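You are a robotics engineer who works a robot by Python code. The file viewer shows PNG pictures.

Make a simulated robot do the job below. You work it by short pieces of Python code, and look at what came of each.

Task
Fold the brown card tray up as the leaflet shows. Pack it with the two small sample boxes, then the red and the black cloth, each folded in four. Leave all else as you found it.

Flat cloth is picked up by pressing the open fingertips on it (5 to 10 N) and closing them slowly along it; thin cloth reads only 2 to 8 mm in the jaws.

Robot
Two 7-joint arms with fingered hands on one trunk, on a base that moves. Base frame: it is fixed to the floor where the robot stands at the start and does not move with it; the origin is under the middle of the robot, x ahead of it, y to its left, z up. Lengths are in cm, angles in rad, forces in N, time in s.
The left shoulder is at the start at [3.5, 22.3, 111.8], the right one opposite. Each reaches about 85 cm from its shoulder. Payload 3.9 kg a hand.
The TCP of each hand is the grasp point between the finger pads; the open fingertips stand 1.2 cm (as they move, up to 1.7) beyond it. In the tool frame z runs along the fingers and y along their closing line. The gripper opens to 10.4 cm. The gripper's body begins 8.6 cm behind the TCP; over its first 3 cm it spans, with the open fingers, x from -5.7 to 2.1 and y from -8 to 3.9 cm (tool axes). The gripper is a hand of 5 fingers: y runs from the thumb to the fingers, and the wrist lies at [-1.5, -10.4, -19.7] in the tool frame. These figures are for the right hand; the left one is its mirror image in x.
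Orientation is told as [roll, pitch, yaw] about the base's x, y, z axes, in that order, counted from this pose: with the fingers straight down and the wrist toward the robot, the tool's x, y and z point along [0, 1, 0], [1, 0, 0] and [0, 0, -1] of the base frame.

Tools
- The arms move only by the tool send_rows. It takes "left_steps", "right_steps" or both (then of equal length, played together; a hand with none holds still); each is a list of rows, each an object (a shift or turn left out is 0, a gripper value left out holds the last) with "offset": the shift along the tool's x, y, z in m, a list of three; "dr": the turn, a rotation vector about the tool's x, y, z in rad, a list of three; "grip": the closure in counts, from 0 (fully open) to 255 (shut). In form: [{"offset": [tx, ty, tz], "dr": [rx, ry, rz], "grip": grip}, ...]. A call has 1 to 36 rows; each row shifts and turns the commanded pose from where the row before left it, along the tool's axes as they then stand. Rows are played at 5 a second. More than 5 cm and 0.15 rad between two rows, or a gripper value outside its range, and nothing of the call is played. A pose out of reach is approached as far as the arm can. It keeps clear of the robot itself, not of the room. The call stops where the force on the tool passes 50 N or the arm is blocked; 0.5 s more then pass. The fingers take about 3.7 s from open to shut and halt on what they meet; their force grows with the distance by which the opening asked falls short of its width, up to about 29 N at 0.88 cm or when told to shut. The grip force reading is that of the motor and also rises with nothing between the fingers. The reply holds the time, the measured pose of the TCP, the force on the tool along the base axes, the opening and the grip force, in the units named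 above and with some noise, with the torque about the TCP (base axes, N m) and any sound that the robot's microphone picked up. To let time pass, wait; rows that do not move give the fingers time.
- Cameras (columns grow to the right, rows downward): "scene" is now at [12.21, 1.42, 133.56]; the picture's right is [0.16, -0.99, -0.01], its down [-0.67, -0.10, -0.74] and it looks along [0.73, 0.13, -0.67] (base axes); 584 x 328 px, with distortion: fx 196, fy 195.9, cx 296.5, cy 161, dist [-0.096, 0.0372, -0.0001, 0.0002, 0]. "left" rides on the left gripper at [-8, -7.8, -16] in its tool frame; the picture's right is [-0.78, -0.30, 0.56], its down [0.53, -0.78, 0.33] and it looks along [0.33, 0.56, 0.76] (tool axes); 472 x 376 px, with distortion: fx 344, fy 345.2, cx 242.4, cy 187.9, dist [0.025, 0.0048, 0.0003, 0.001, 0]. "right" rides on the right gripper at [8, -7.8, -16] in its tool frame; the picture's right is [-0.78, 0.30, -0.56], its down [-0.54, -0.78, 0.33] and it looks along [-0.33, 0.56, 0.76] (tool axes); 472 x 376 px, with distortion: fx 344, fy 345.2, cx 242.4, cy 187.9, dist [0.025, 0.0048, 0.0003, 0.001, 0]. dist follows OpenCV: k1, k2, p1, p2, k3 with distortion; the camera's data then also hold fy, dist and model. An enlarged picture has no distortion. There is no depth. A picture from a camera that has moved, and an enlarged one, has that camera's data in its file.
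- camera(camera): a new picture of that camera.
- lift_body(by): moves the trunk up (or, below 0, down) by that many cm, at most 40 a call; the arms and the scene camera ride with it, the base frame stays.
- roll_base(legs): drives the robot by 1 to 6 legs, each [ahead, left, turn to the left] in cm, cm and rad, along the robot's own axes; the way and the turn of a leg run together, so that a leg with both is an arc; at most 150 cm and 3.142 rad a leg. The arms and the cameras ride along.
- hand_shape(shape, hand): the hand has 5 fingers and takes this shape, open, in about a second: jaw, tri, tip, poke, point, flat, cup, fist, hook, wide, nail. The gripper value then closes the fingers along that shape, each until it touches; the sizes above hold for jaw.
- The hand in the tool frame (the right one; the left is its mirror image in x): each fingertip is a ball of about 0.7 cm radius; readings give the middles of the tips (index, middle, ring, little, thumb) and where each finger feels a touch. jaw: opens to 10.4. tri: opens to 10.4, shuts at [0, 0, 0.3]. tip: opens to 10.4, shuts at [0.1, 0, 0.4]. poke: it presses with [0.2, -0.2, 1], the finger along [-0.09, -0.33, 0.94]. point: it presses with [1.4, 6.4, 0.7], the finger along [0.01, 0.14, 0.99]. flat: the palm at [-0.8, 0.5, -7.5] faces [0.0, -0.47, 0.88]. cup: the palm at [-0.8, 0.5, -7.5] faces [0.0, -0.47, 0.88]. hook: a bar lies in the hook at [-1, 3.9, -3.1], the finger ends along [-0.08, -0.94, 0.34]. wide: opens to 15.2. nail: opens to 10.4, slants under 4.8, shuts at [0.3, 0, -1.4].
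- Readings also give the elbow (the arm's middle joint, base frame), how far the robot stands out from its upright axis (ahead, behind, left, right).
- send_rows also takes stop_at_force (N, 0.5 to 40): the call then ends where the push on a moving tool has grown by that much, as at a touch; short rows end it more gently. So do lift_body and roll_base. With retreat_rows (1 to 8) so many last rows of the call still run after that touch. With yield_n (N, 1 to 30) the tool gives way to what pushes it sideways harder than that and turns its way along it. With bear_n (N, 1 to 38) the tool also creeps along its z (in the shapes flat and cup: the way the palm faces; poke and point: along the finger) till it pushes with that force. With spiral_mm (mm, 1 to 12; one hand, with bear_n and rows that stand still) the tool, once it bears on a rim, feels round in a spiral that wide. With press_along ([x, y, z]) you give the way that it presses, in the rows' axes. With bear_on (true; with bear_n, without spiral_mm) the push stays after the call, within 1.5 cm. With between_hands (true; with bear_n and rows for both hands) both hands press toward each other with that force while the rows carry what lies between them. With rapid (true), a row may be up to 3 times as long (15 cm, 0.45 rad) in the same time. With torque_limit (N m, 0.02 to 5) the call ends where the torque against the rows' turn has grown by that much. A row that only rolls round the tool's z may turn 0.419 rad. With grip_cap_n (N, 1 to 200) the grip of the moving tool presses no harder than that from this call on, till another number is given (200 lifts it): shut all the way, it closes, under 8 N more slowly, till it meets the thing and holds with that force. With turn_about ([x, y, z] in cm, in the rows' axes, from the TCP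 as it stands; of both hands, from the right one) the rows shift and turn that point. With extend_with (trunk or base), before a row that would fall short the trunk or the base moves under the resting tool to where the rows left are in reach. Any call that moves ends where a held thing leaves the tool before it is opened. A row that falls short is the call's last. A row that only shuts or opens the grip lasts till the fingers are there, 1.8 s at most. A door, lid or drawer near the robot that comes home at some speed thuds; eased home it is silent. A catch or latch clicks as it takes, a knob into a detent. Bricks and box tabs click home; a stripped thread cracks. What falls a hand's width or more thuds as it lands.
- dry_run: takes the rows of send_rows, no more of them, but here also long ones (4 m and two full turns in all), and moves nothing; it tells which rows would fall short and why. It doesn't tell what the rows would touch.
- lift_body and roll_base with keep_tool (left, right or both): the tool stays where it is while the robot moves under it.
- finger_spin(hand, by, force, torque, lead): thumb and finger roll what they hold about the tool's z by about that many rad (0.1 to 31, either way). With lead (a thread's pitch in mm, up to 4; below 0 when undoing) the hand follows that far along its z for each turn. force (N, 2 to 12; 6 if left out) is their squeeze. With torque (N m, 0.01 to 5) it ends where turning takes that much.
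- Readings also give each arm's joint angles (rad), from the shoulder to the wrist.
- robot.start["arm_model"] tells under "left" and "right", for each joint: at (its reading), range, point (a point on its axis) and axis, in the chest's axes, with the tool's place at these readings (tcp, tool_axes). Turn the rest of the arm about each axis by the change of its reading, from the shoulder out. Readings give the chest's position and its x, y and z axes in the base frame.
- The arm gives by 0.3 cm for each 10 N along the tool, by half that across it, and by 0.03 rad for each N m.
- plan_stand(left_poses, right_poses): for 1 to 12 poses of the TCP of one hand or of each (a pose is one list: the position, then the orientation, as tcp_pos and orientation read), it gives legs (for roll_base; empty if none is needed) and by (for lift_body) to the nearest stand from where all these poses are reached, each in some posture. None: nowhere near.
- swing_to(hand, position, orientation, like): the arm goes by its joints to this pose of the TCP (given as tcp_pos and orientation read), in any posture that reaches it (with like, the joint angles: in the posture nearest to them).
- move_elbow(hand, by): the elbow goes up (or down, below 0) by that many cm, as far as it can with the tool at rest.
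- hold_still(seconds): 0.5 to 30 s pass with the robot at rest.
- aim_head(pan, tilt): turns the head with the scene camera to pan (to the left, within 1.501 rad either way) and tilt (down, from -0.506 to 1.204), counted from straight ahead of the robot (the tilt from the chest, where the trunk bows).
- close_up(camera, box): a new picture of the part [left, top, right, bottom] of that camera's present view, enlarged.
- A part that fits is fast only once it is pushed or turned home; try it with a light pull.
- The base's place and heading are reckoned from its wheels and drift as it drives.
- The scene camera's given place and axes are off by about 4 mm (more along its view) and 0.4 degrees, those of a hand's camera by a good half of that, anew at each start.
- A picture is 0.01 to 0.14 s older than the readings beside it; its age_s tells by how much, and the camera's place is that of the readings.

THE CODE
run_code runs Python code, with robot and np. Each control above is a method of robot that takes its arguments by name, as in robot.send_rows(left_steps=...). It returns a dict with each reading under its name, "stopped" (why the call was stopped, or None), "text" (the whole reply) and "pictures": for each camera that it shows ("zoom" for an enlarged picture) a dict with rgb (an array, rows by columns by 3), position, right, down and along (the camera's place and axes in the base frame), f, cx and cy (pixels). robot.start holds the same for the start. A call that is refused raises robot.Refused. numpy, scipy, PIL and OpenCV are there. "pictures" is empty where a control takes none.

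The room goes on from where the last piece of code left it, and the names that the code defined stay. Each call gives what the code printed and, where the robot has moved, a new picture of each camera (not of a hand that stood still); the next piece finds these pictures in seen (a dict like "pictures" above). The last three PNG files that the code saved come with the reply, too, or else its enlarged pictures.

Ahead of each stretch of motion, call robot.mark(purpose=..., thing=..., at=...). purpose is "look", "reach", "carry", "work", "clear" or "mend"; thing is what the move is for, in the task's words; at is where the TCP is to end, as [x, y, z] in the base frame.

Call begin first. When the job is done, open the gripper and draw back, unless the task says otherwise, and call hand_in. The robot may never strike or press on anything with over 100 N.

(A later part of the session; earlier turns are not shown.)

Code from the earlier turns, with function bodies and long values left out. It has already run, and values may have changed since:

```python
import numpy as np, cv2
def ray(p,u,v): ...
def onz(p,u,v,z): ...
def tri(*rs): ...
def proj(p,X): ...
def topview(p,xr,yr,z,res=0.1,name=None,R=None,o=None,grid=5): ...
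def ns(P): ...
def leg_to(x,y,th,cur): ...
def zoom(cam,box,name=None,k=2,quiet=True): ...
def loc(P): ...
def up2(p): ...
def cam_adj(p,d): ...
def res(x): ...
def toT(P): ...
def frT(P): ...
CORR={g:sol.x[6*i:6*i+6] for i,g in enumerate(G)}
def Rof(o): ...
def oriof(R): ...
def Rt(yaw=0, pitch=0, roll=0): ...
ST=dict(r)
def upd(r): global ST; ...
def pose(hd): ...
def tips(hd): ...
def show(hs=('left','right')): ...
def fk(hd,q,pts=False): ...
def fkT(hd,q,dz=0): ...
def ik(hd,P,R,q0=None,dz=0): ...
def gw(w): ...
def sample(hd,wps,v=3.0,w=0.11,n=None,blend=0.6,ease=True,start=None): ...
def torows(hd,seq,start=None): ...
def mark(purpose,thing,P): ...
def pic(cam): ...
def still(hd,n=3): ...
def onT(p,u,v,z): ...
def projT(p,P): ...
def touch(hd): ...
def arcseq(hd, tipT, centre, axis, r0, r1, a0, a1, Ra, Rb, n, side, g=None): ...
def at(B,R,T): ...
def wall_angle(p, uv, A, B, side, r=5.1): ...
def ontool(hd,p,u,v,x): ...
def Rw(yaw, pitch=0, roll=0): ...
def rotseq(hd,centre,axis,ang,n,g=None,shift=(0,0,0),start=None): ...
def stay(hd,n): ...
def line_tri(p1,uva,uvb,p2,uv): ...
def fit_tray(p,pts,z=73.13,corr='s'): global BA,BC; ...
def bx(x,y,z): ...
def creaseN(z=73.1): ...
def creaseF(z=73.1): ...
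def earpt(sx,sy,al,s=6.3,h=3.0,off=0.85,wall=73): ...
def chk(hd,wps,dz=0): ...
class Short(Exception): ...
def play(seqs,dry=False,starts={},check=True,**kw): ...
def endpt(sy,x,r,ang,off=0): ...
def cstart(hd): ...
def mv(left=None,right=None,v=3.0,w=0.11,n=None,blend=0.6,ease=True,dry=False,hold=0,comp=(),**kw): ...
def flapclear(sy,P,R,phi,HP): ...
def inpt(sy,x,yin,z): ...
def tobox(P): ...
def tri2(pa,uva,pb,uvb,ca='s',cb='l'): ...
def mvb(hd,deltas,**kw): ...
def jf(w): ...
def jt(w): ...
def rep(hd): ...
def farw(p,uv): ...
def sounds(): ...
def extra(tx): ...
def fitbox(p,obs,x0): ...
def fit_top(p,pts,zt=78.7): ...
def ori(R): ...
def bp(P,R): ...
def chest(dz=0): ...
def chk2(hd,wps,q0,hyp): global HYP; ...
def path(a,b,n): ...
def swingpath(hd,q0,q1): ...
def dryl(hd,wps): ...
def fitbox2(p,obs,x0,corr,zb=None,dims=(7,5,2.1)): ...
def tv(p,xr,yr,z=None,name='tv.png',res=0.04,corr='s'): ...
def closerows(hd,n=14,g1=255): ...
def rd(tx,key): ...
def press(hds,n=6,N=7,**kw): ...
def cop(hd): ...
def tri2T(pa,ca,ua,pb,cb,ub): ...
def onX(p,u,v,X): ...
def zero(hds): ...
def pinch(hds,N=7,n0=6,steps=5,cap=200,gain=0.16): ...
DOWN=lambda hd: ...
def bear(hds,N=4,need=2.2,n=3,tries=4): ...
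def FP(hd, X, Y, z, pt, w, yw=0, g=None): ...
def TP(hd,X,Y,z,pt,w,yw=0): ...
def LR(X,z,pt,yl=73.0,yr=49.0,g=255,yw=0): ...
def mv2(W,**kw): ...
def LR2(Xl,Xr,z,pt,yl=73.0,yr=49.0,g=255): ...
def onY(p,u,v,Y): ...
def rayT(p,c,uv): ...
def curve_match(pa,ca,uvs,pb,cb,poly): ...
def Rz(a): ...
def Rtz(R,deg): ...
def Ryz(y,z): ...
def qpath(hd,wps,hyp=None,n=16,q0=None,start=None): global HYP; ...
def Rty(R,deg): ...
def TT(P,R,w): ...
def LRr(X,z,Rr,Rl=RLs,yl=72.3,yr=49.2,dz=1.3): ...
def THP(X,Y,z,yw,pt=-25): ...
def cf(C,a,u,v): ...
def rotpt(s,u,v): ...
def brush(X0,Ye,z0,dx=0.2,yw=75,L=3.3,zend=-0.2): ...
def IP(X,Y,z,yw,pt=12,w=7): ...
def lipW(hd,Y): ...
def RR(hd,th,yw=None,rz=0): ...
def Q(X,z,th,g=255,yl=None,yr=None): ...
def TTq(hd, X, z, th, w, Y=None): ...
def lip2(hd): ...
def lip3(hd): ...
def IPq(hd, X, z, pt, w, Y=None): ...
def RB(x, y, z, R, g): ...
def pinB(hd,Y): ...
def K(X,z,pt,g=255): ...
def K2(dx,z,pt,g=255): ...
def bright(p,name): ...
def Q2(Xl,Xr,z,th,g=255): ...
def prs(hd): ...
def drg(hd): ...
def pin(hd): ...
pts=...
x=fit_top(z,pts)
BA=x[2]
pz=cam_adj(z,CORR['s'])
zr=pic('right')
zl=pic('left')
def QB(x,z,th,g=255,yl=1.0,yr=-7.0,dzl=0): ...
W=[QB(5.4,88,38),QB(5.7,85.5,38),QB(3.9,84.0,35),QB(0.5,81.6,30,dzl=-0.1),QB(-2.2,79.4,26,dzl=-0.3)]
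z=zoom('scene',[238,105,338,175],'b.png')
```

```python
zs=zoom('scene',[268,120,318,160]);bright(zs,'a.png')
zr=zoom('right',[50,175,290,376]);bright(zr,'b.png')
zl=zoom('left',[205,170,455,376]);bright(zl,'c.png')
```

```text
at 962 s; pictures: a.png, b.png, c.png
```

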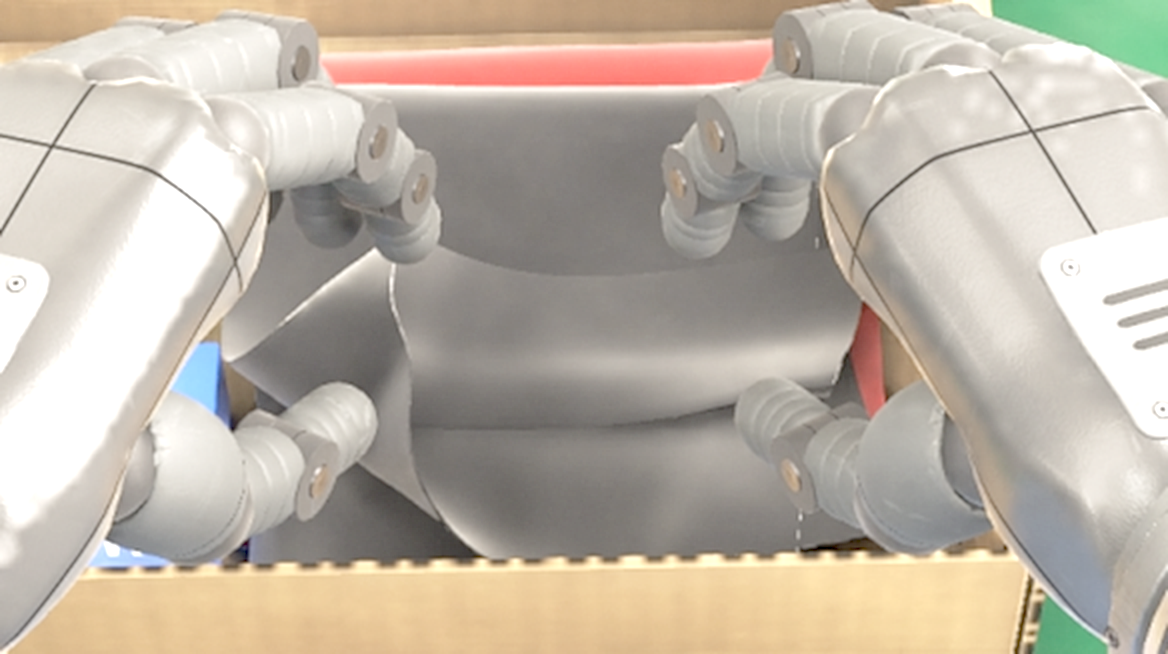

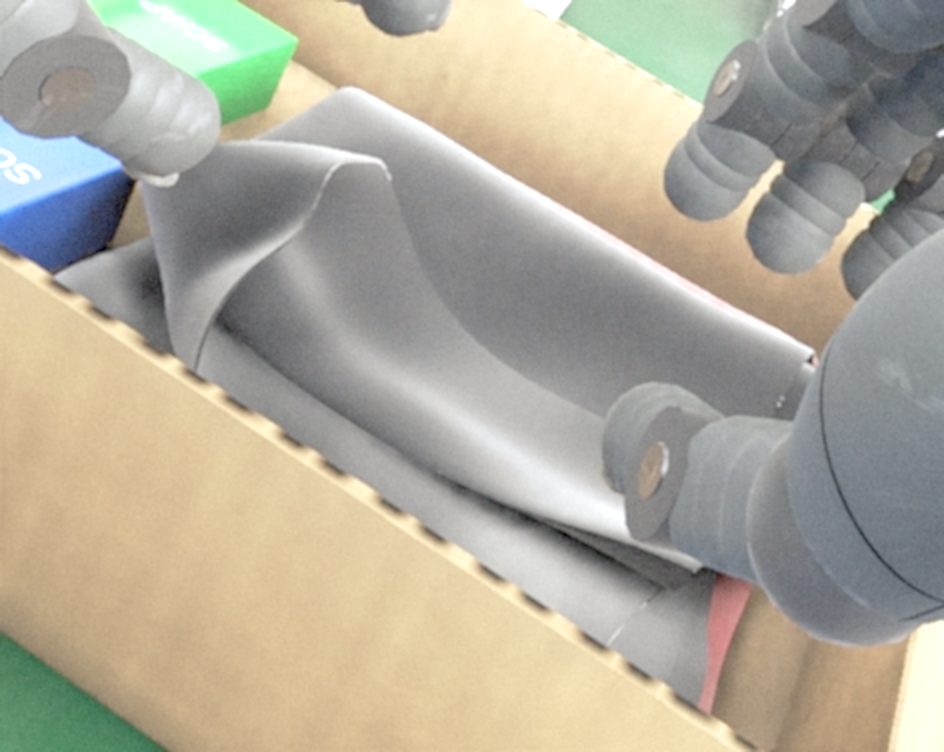

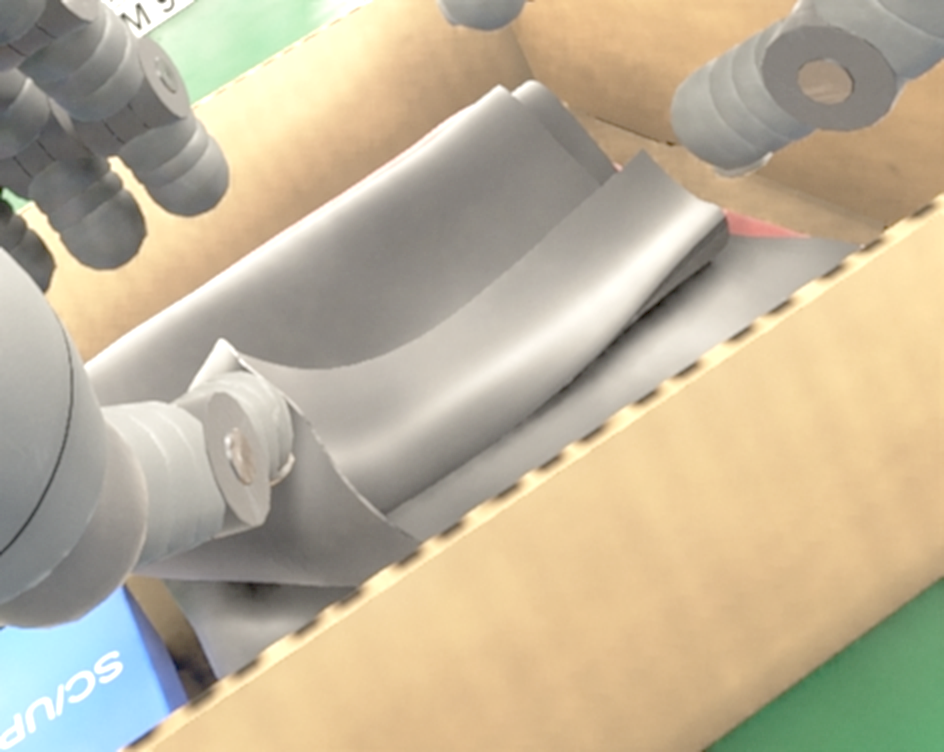

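```python
def T2(pa,ca,ua,pb,cb,ub,nm=''):
    P,e=tri2T(pa,ca,ua,pb,cb,ub);print(nm,tobox(P).round(2),e);return tobox(P)
T2(zs,'s',(378,248),zr,'r',(380,160),'apex s-r');T2(zl,'l',(222,340),zr,'r',(380,160),'apex l-r');T2(zs,'s',(378,248),zl,'l',(222,340),'apex s-l')
T2(zs,'s',(230,360),zr,'r',(143,185),'kink');T2(zs,'s',(230,360),zl,'l',(150,575),'kink s-l')
T2(zl,'l',(725,215),zs,'s',(838,375),'fold R top');T2(zl,'l',(715,255),zr,'r',(700,570),'fold R')
T2(zl,'l',(500,87),zr,'r',(812,355),'spine R');T2(zs,'s',(440,520),zr,'r',(200,372),'layer2 edge')
print('free edge (scene pts vs left curve)')
fl=[(232,350),(280,366),(330,369),(400,345),(470,300),(540,240),(600,190),(642,152)]
for uv in [(470,260),(520,272),(600,275),(680,270),(760,258),(815,245)]:
    poly=np.array(fl,float);s=np.r_[0,np.cumsum(np.linalg.norm(np.diff(poly,axis=0),axis=1))];t=np.linspace(0,s[-1],200)
    pts=np.stack([np.interp(t,s,poly[:,k]) for k in range(2)],1);rs=[tri2T(zs,'s',uv,zl,'l',tuple(q)) for q in pts];i=int(np.argmin([abs(r[1]) for r in rs]));print(uv,pts[i].round(0),tobox(rs[i][0]).round(2),rs[i][1])
def CM(pa,ca,uvs,pb,cb,poly):
    poly=np.array(poly,float);s=np.r_[0,np.cumsum(np.linalg.norm(np.diff(poly,axis=0),axis=1))];t=np.linspace(0,s[-1],200)
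    pts=np.stack([np.interp(t,s,poly[:,k]) for k in range(2)],1)
    for uv in uvs:
        rs=[tri2T(pa,ca,uv,pb,cb,tuple(q)) for q in pts];i=int(np.argmin([abs(r[1]) for r in rs]));print(uv,pts[i].round(0),tobox(rs[i][0]).round(2),rs[i][1])
print('vs right curve');CM(zs,'s',[(440,245),(470,260),(520,272),(600,275)],zr,'r',[(388,175),(410,240),(440,300),(480,345),(540,385),(600,415)])
print('crease shadow');CM(zs,'s',[(420,428),(520,428),(620,423),(730,405)],zl,'l',[(385,515),(470,460),(560,390),(620,335),(680,285),(715,258)])
print('layer 2 rim');CM(zs,'s',[(393,270),(398,320),(410,380),(412,450),(440,520)],zr,'r',[(375,158),(335,165),(315,205),(290,240),(240,280),(210,325),(198,372)])
```

```text
apex s-r [-0.71  0.56 77.53] 0.24
apex l-r [-0.25  0.49 77.37] 0.04
apex s-l [-1.2   0.63 77.87] 0.08
kink [-1.87  4.18 74.99] 0.04
kink s-l [-1.62  4.16 74.62] 0.08
fold R top [-2.66 -9.3  74.97] 0.01
fold R [-1.69 -9.19 74.03] 0.35
spine R [ 5.04 -9.21 76.24] 0.02
layer2 edge [-7.15 -0.7  76.36] 0.16
free edge (scene pts vs left curve)
(470, 260) [319. 368.] [ 0.97 -1.12 74.81] 0.01
(520, 272) [368. 356.] [ 0.91 -2.23 74.43] 0.01
(600, 275) [440. 320.] [ 1.01 -4.06 74.15] 0.01
(680, 270) [505. 270.] [ 0.93 -5.9  74.36] 0.0
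(760, 258) [565. 219.] [ 1.12 -7.74 74.49] 0.0
(815, 245) [600. 190.] [ 1.62 -9.03 74.32] 0.01
vs right curve
(440, 245) [409. 236.] [ 0.6  -0.49 75.8 ] 0.0
(470, 260) [424. 269.] [ 0.49 -1.15 75.4 ] 0.0
(520, 272) [458. 321.] [ 0.74 -2.25 74.63] 0.0
(600, 275) [526. 376.] [ 0.87 -4.07 74.3 ] 0.0
crease shadow
(420, 428) [385. 515.] [-3.45 -0.16 74.28] 0.17
(520, 428) [466. 462.] [-3.11 -2.21 73.87] 0.0
(620, 423) [558. 392.] [-3.2  -4.44 74.11] 0.01
(730, 405) [648. 312.] [-2.85 -6.91 74.23] 0.0
layer 2 rim
(393, 270) [353. 162.] [-1.86  0.36 77.96] 0.0
(398, 320) [319. 196.] [-2.93  0.27 77.6 ] 0.0
(410, 380) [280. 248.] [-4.16  0.03 77.08] 0.0
(412, 450) [220. 310.] [-5.44  0.01 76.32] 0.0
(440, 520) [198. 372.] [-7.18 -0.7  76.37] 0.14
at 962 s; pictures: none, as the robot has not moved
```

```python
rz=np.degrees(BA)
def FB(x,y,z,pt,w,yw=0):
    P=bx(x,y,z);return FP('left',P[0],P[1],P[2],pt,w,rz+yw)
print(np.array(ST['left_fingertips']))
Y0=0.1
WL=[(bx(-4.5,1.2,84),RR('left',30,rz=rz),gw(2.2)),FB(3.0,Y0,83,-8,1.2,-6),FB(3.7,Y0,79.5,10,0.8)]
WR=[(bx(-7,-11,85),RR('right',24,rz=rz),gw(2.8)),(bx(-12,-22,87),Rt(rz+12,-40),gw(4)),(bx(-13,-24,87),Rt(rz+10,-40),gw(4))]
mv(left=WL,right=WR,v=2.0,w=0.1,dry=True)
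q=qpath('left',WL+[FB(3.7,Y0,74.8,10,0.8),FB(3.7,Y0,74.8,4.5,8.9)],n=20)
```

```text
[[-0.58  2.04  0.37]
 [ 1.09  2.01  0.37]
 [ 2.79  2.03  0.07]
 [ 4.36  2.2  -1.25]
 [ 0.06 -2.1   0.29]]
every row is in reach
left fingertips at the last pose, as now bent (base frame): [[128.3, -73.0, 79.4], [127.4, -71.5, 79.4], [126.6, -70.0, 79.8], [126.2, -68.5, 80.9], [124.5, -74.5, 80.2]]
right fingertips at the last pose, as now bent (base frame): [[126.2, -100.6, 88.0], [127.3, -101.8, 88.0], [128.4, -103.2, 88.3], [128.8, -104.8, 89.3], [124.3, -103.2, 85.4]]
l [-1.3  1.8 83.8] [ 1.24  0.78 -1.65  2.02 -0.1  -0.85  1.72] 0.0 elb [-19.  44. 102.]
l [ 1.7  0.8 83.5] [ 1.42  0.6  -1.69  1.86  0.37 -1.05  1.52] 0.0 elb [-16.  39. 105.]
l [ 4.  -0.  82.3] [ 1.49  0.43 -1.66  1.59  0.74 -1.17  1.33] 0.0 elb [-14.  33. 107.]
l [ 4.7 -0.3 78.3] [ 1.45  0.32 -1.63  1.32  0.97 -1.18  1.16] 0.0 elb [-14.  30. 105.]
l [ 4.3 -0.2 75.4] [ 1.4   0.32 -1.66  1.31  0.91 -1.14  1.2 ] 0.0 elb [-14.  30. 104.]
l [ 3.5 -0.  75.4] [ 1.4   0.33 -1.66  1.36  0.88 -1.15  1.24] 0.0 elb [-14.  30. 104.]
l [ 2.7  0.1 75.5] [ 1.39  0.35 -1.67  1.42  0.84 -1.16  1.29] 0.0 elb [-14.  31. 103.]
l [ 2.   0.3 75.5] [ 1.39  0.37 -1.68  1.47  0.8  -1.17  1.33] 0.0 elb [-14.  31. 103.]
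l [ 1.2  0.4 75.6] [ 1.39  0.38 -1.68  1.52  0.77 -1.19  1.37] 0.0 elb [-14.  32. 103.]
l [ 0.7  0.5 75.6] [ 1.39  0.39 -1.69  1.55  0.74 -1.2   1.4 ] 0.0 elb [-14.  32. 103.]
at 962 s; pictures: scene
```

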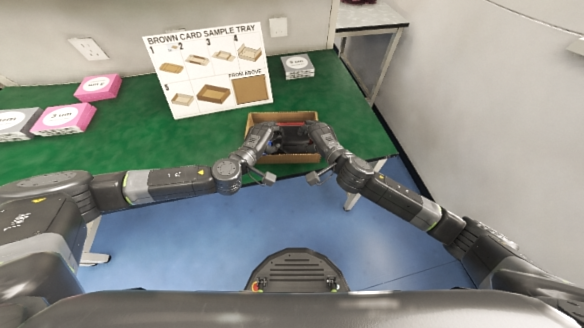

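```python
mark('mend','black cloth',FB(3.7,Y0,74.8,10,0.8)[0])
mv(left=WL,right=WR,v=2.0,w=0.1)
show();print([tobox(t).round(1).tolist() for t in tips('left')])
zs=zoom('scene',[258,110,328,170]);bright(zs,'a.png')
zl=zoom('left',[100,100,472,376]);bright(zl,'b.png')
```

```text
t 965.3 stopped None
left [ 4.86 -0.37 80.13] ypr [-10.8   9.8  -0.3] F [0.09 0.86 0.1 ] w 1.08 gf 0.2 q [ 1.5   0.33 -1.66  1.35  1.02 -1.18  1.18]
right [-15.13 -21.05  87.  ] ypr [ -0.6 -40.2   0.2] F [0.14 0.01 1.2 ] w 3.89 gf 0.0 q [ 0.27  1.09 -0.78  2.43 -0.42 -0.91  1.36]
[[4.0, -0.6, 79.6], [3.9, 1.1, 79.5], [4.0, 2.8, 79.9], [4.5, 4.3, 81.0], [1.6, 0.0, 80.1]]
at 965 s; pictures: scene, right, left, a.png, b.png
```

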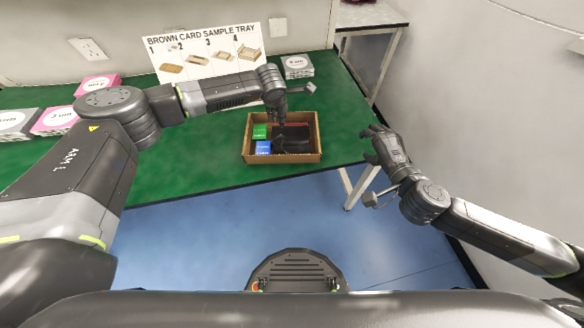

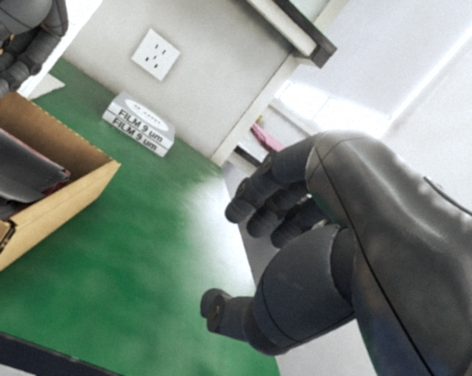

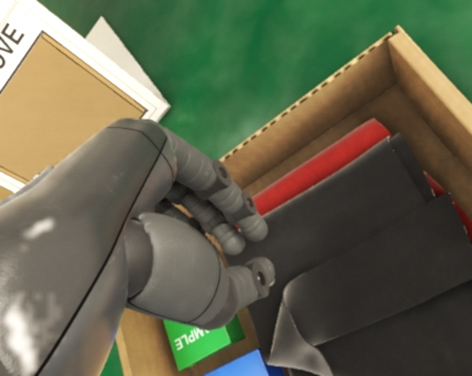

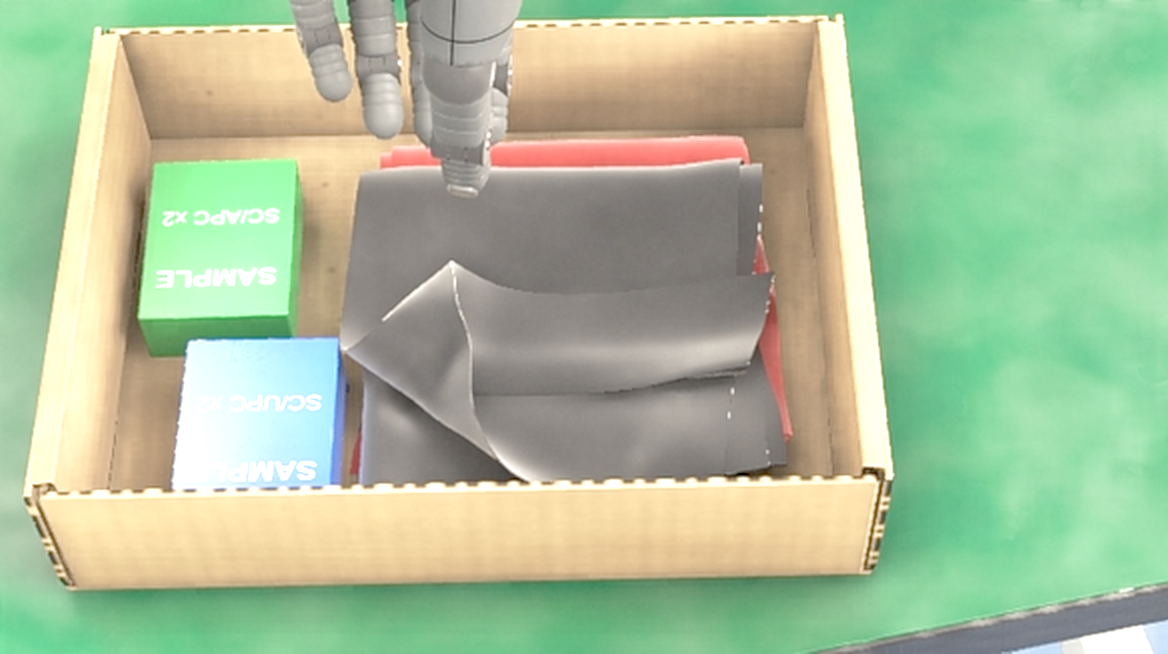

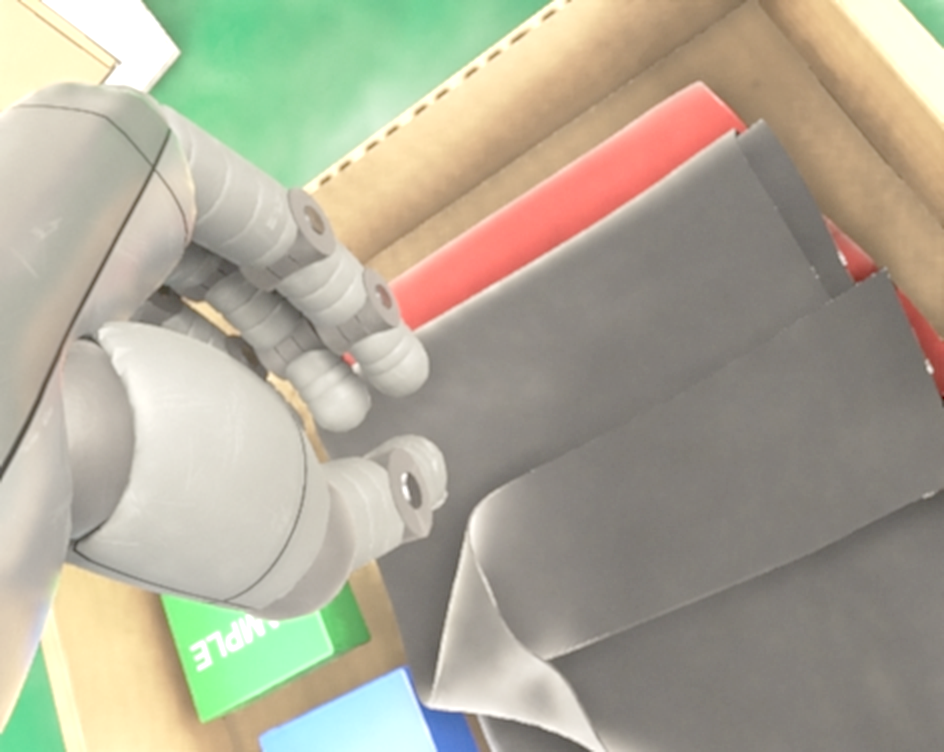

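```python
zero(['left'])
mv(left=[FB(3.45,Y0,76.5,10,0.8),FB(3.45,Y0,74.85,10,0.8)],v=1.0,hold=1)
show(['left']);print([tobox(t).round(1).tolist() for t in tips('left')])
zl=zoom('left',[100,100,472,376]);bright(zl,'b.png')
zs=zoom('scene',[258,110,328,170]);bright(zs,'a.png')
```

```text
t 967.3 stopped None
left [ 4.47 -0.15 75.42] ypr [-10.3   9.8   0.3] F [0.1  0.71 0.  ] w 0.75 gf 0.1 q [ 1.44  0.31 -1.71  1.3   0.96 -1.11  1.21]
[[3.3, -0.5, 75.0], [3.3, 1.3, 75.0], [3.3, 2.9, 75.3], [3.7, 4.5, 76.4], [1.6, 0.1, 75.4]]
at 968 s; pictures: scene, left, b.png, a.png
```

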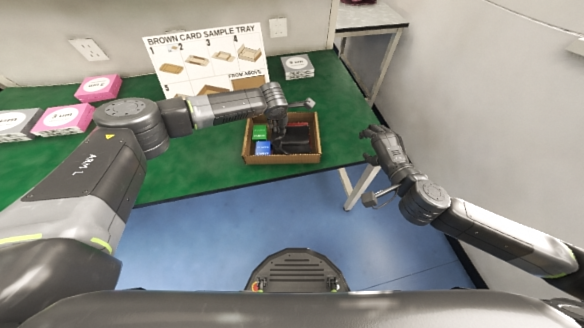

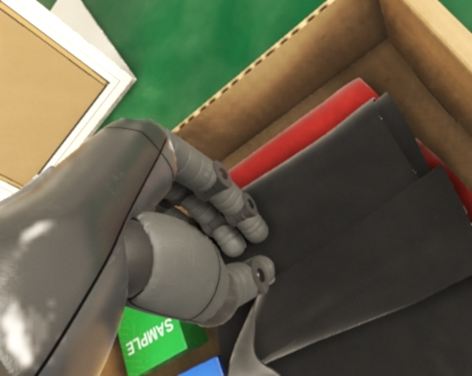

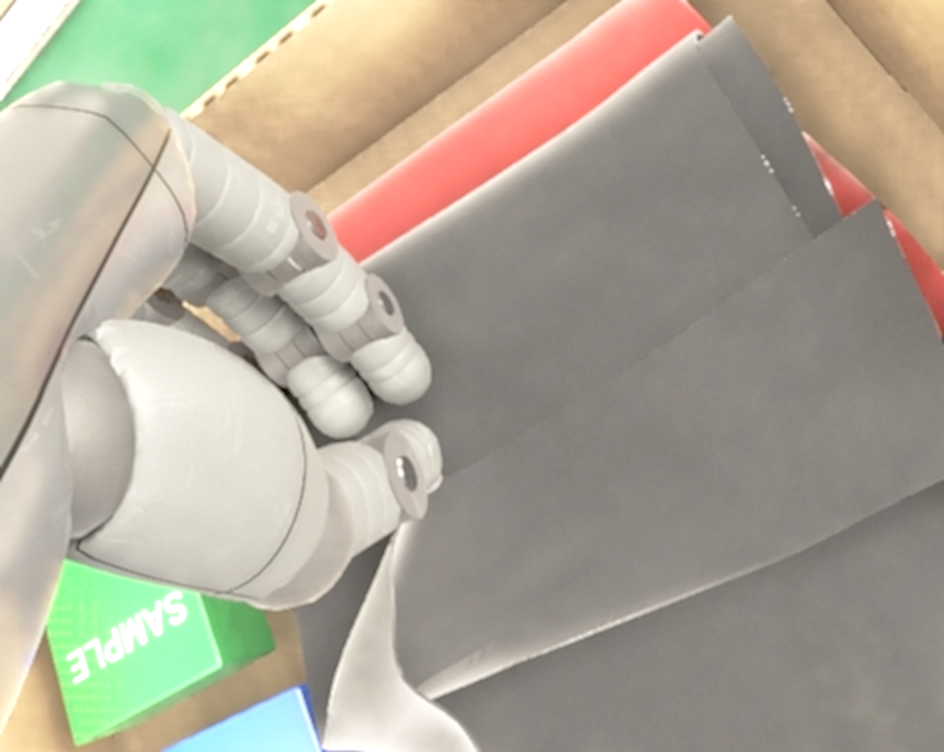

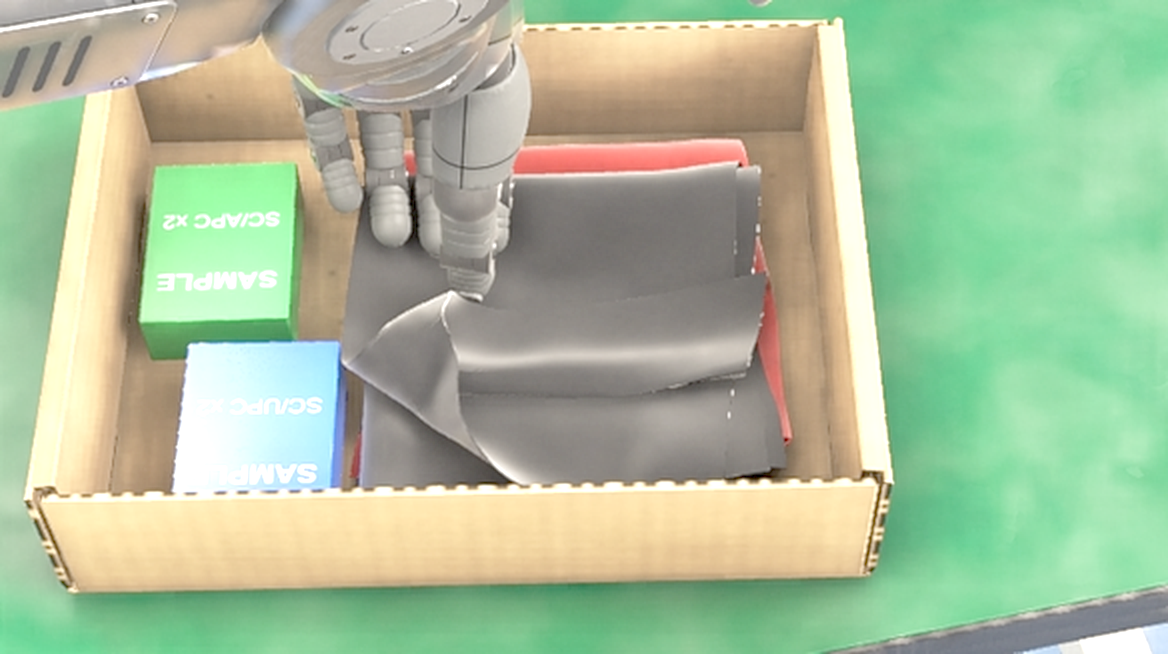

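```python
mark('mend','black cloth',FB(3.4,Y0,74.7,5.5,8.7)[0])
mv(left=[FB(3.4,Y0,74.7,9,2.0),FB(3.4,Y0,74.7,7,5.0)],n=10,ease=False,blend=0.2)
show(['left']);print([tobox(t).round(1).tolist() for t in tips('left')])
zl=zoom('left',[100,100,472,376]);bright(zl,'b.png')
zs=zoom('scene',[258,110,328,170]);bright(zs,'a.png')
```

```text
t 969.9 stopped None
left [ 2.38  0.19 75.51] ypr [-10.6   7.3   0. ] F [ 0.18  0.65 -0.2 ] w 4.91 gf 0.1 q [ 1.43  0.36 -1.72  1.44  0.86 -1.14  1.32]
[[3.4, -0.6, 74.8], [3.4, 1.1, 74.7], [3.7, 3.0, 75.1], [4.0, 4.4, 76.2], [-3.0, 0.1, 75.6]]
at 970 s; pictures: scene, left, b.png, a.png
```

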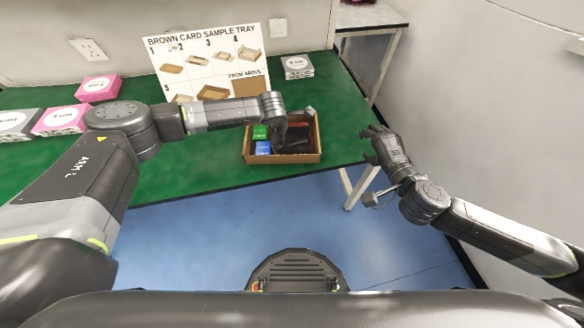

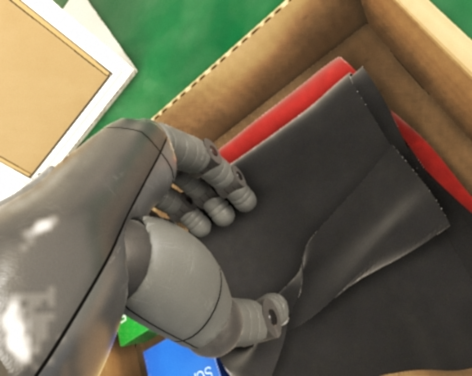

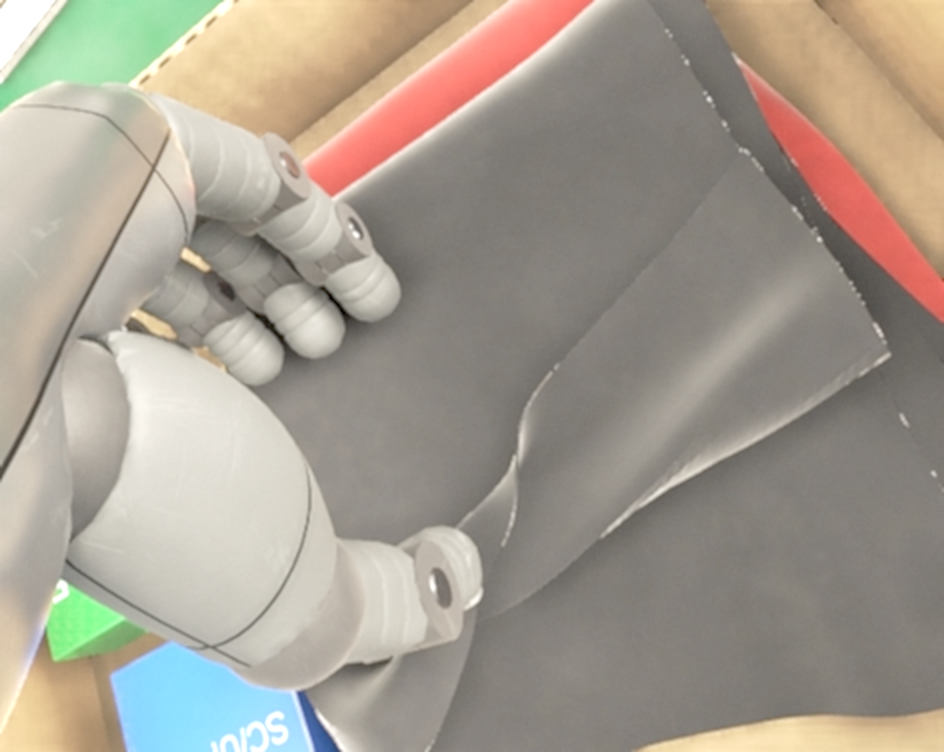

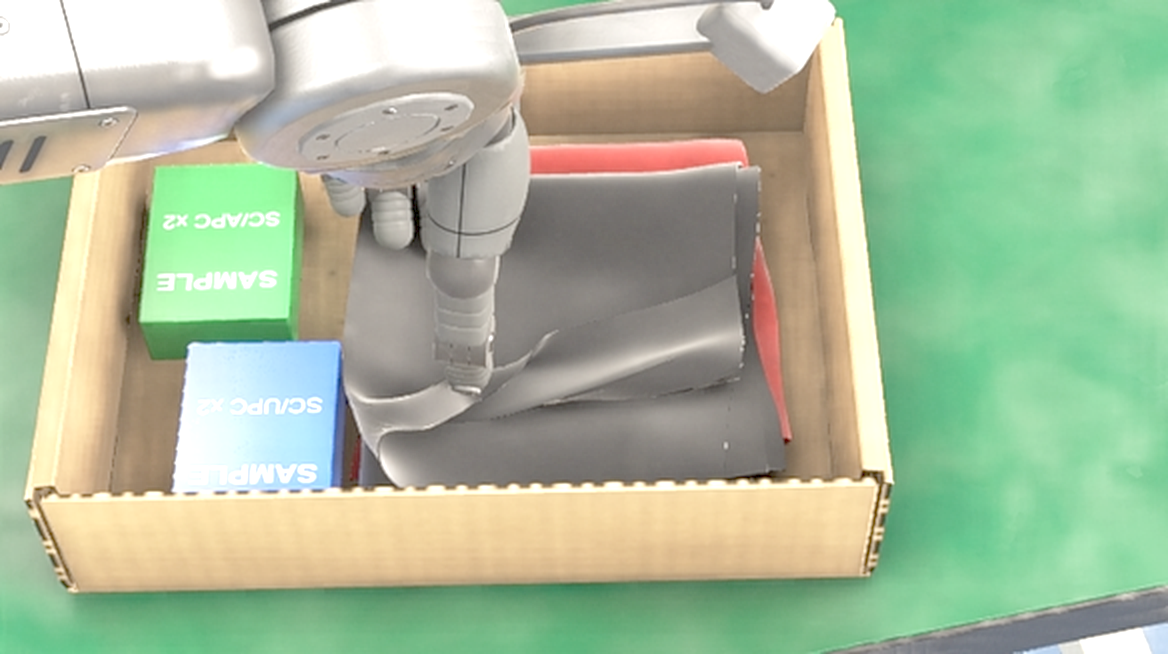

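```python
mv(left=[FB(3.4,Y0,74.7,5.5,8.9)],n=9,ease=False,blend=0.2)
show(['left']);print([tobox(t).round(1).tolist() for t in tips('left')])
zl=zoom('left',[100,100,472,376]);bright(zl,'b.png')
zs=zoom('scene',[258,110,328,170]);bright(zs,'a.png')
```

```text
t 972.0 stopped None
left [ 0.45  0.56 75.58] ypr [-10.6   5.8   0.2] F [ 0.09  0.86 -0.2 ] w 8.82 gf 0.1 q [ 1.42  0.39 -1.73  1.55  0.79 -1.18  1.4 ]
[[3.4, -0.4, 74.7], [3.4, 1.3, 74.7], [3.5, 2.9, 75.0], [3.6, 4.5, 76.7], [-6.8, 0.1, 75.8]]
at 972 s; pictures: scene, left, b.png, a.png
```

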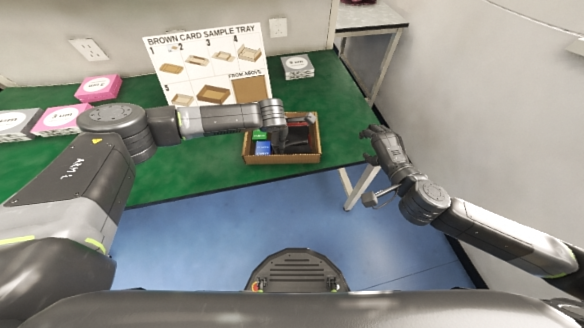

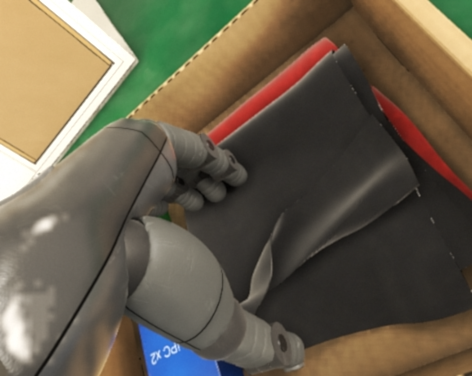

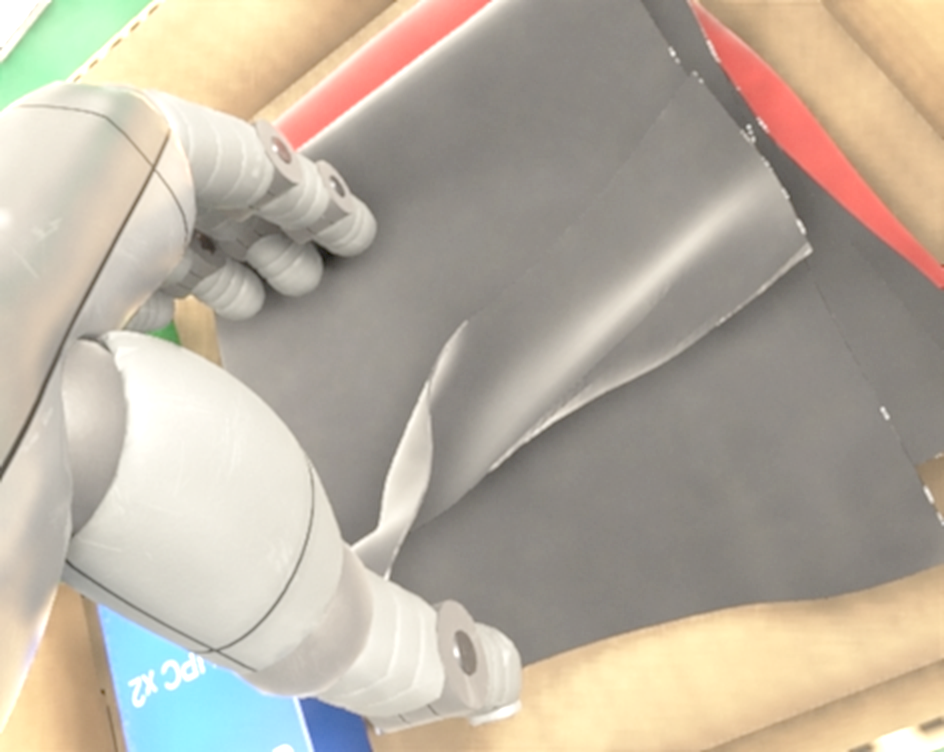

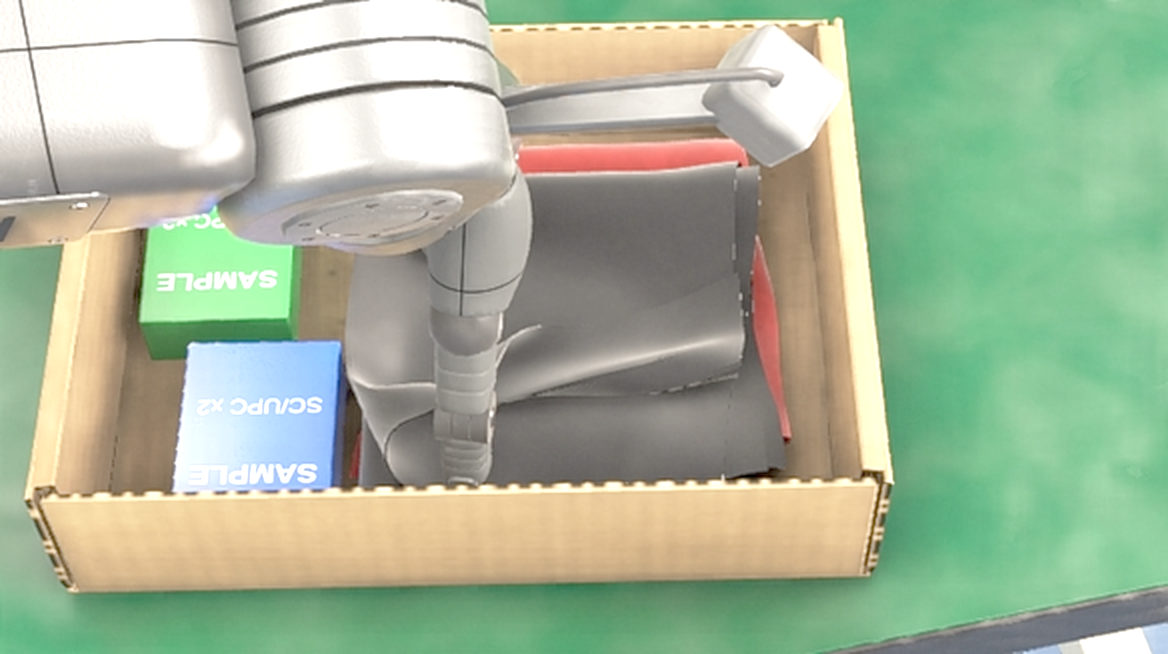

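```python
zs=zoom('scene',[272,128,312,158]);bright(zs,'a.png')
zl=zoom('left',[190,170,430,376]);bright(zl,'b.png')
zr=zoom('right',[0,100,130,260]);bright(zr,'c.png')
```

```text
at 972 s; pictures: a.png, b.png, c.png
```

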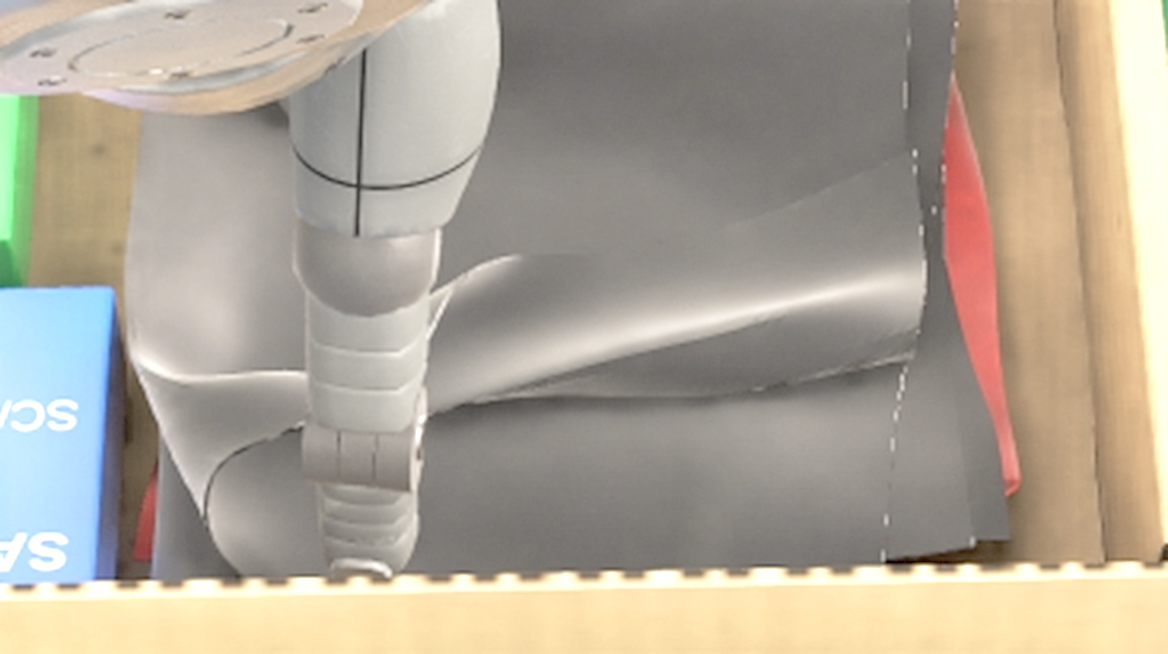

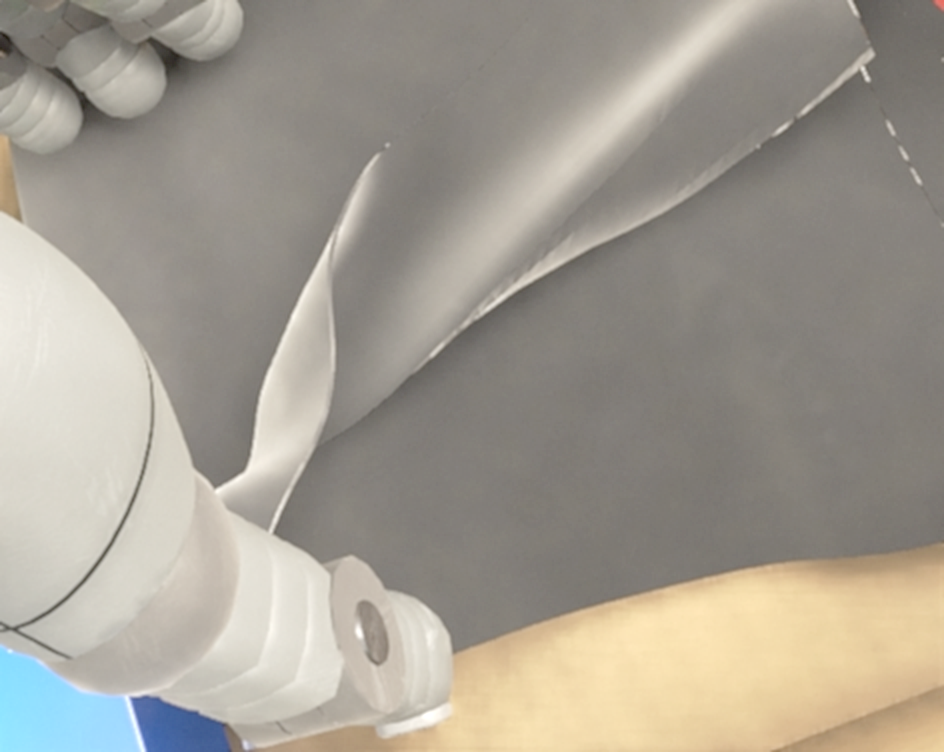

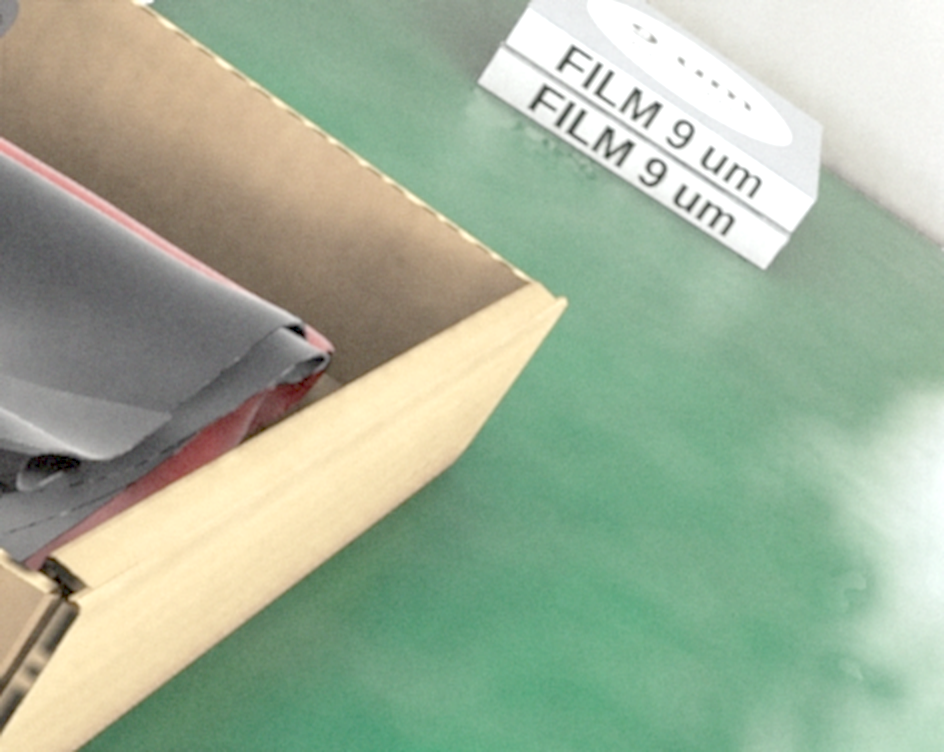

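```python
print('edge');CM(zl,'l',[(275,528),(300,480),(320,435),(335,370),(333,270),(387,148)],zs,'s',[(205,510),(210,478),(240,450),(300,427),(360,405),(420,345),(445,295),(480,265),(520,256)])
print('ridge');CM(zl,'l',[(217,488),(245,470),(258,400),(300,305)],zs,'s',[(135,360),(180,378),(240,372),(305,372),(380,345),(435,292)])
T2(zs,'s',(912,357),zl,'l',(872,55),'fold R');T2(zs,'s',(912,152),zr,'r',(172,412),'corner R')
pz=cam_adj(zs,CORR['s'])
for uv,h in [((205,510),75.6),((215,475),75.8),((240,400),75.6),((135,360),75.0),((885,560),74.3),((1008,540),74.2)]: print(uv,tobox(onT(pz,*uv,h)).round(1))
pl=cam_adj(zl,CORR['l'])
for uv in [(455,650),(600,602),(780,563),(940,545)]: print(tobox(onT(pl,*uv,73.8)).round(1))
```

```text
edge
(275, 528) [309. 424.] [-4.94  1.05 75.84] 0.0
(300, 480) [339. 413.] [-4.45  0.6  75.47] 0.0
(320, 435) [361. 404.] [-3.91  0.29 74.95] 0.0
(335, 370) [503. 260.] [-4.37 -2.22 79.25] 0.0
(333, 270) [323. 419.] [ 0.3   1.47 68.84] 0.0
(387, 148) [520. 256.] [-0.28 -2.32 74.16] 0.02
ridge
(217, 488) [280. 372.] [-4.16  1.49 76.21] 0.0
(245, 470) [315. 369.] [-4.14  0.93 76.26] 0.0
(258, 400) [305. 372.] [-2.87  1.26 74.49] 0.0
(300, 305) [349. 356.] [-1.35  0.67 72.88] 0.0
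fold R [-3.   -8.83 74.71] 0.01
corner R [ 1.26 -9.09 74.95] 0.08
(205, 510) [-6.4  2.7 75.6]
(215, 475) [-5.9  2.5 75.8]
(240, 400) [-4.2  2.2 75.6]
(135, 360) [-2.9  4.  75. ]
(885, 560) [-6.8 -8.2 74.3]
(1008, 540) [ -6.4 -10.2  74.2]
[-7.2  0.1 73.8]
[-7.4 -2.1 73.8]
[-7.8 -4.5 73.8]
[-8.3 -6.3 73.8]
at 972 s; pictures: none, as the robot has not moved
```

```python
def FT(f,t,zf,zt):
    # left hand: middle of index and middle fingertips at f, thumb tip at t (tray frame)
    d=np.array([f[0]-t[0],f[1]-t[1],zf-zt+0.1]);L=np.linalg.norm(d)
    return FB(f[0],f[1],zf,np.degrees(np.arcsin(-d[2]/L)),L-1.46,np.degrees(np.arctan2(d[1],d[0])))
F0=(3.4,0.1)
W=[FT(F0,(-6.6,0.3),74.7,77.1),FT(F0,(-4.5,1.6),74.7,77.2),FT(F0,(-4.6,1.7),74.7,74.85)]
mark('mend','black cloth',W[-1][0])
mv(left=W,v=0.7,w=0.09,blend=0.2,hold=1)
show(['left']);print([tobox(t).round(1).tolist() for t in tips('left')])
zs=zoom('scene',[268,122,318,160]);bright(zs,'a.png')
zl=zoom('left',[150,130,450,376]);bright(zl,'b.png')
```

```text
t 974.9 stopped None
left [ 1.63  1.08 75.1 ] ypr [-21.6  -0.1  -0.3] F [ 0.24  0.72 -0.1 ] w 6.71 gf 0.1 q [ 1.4   0.47 -1.75  1.59  0.68 -1.01  1.29]
[[3.3, -0.6, 74.7], [3.6, 1.2, 74.7], [3.9, 2.8, 75.0], [4.3, 4.2, 76.3], [-4.6, 1.6, 74.8]]
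at 975 s; pictures: scene, left, a.png, b.png
```

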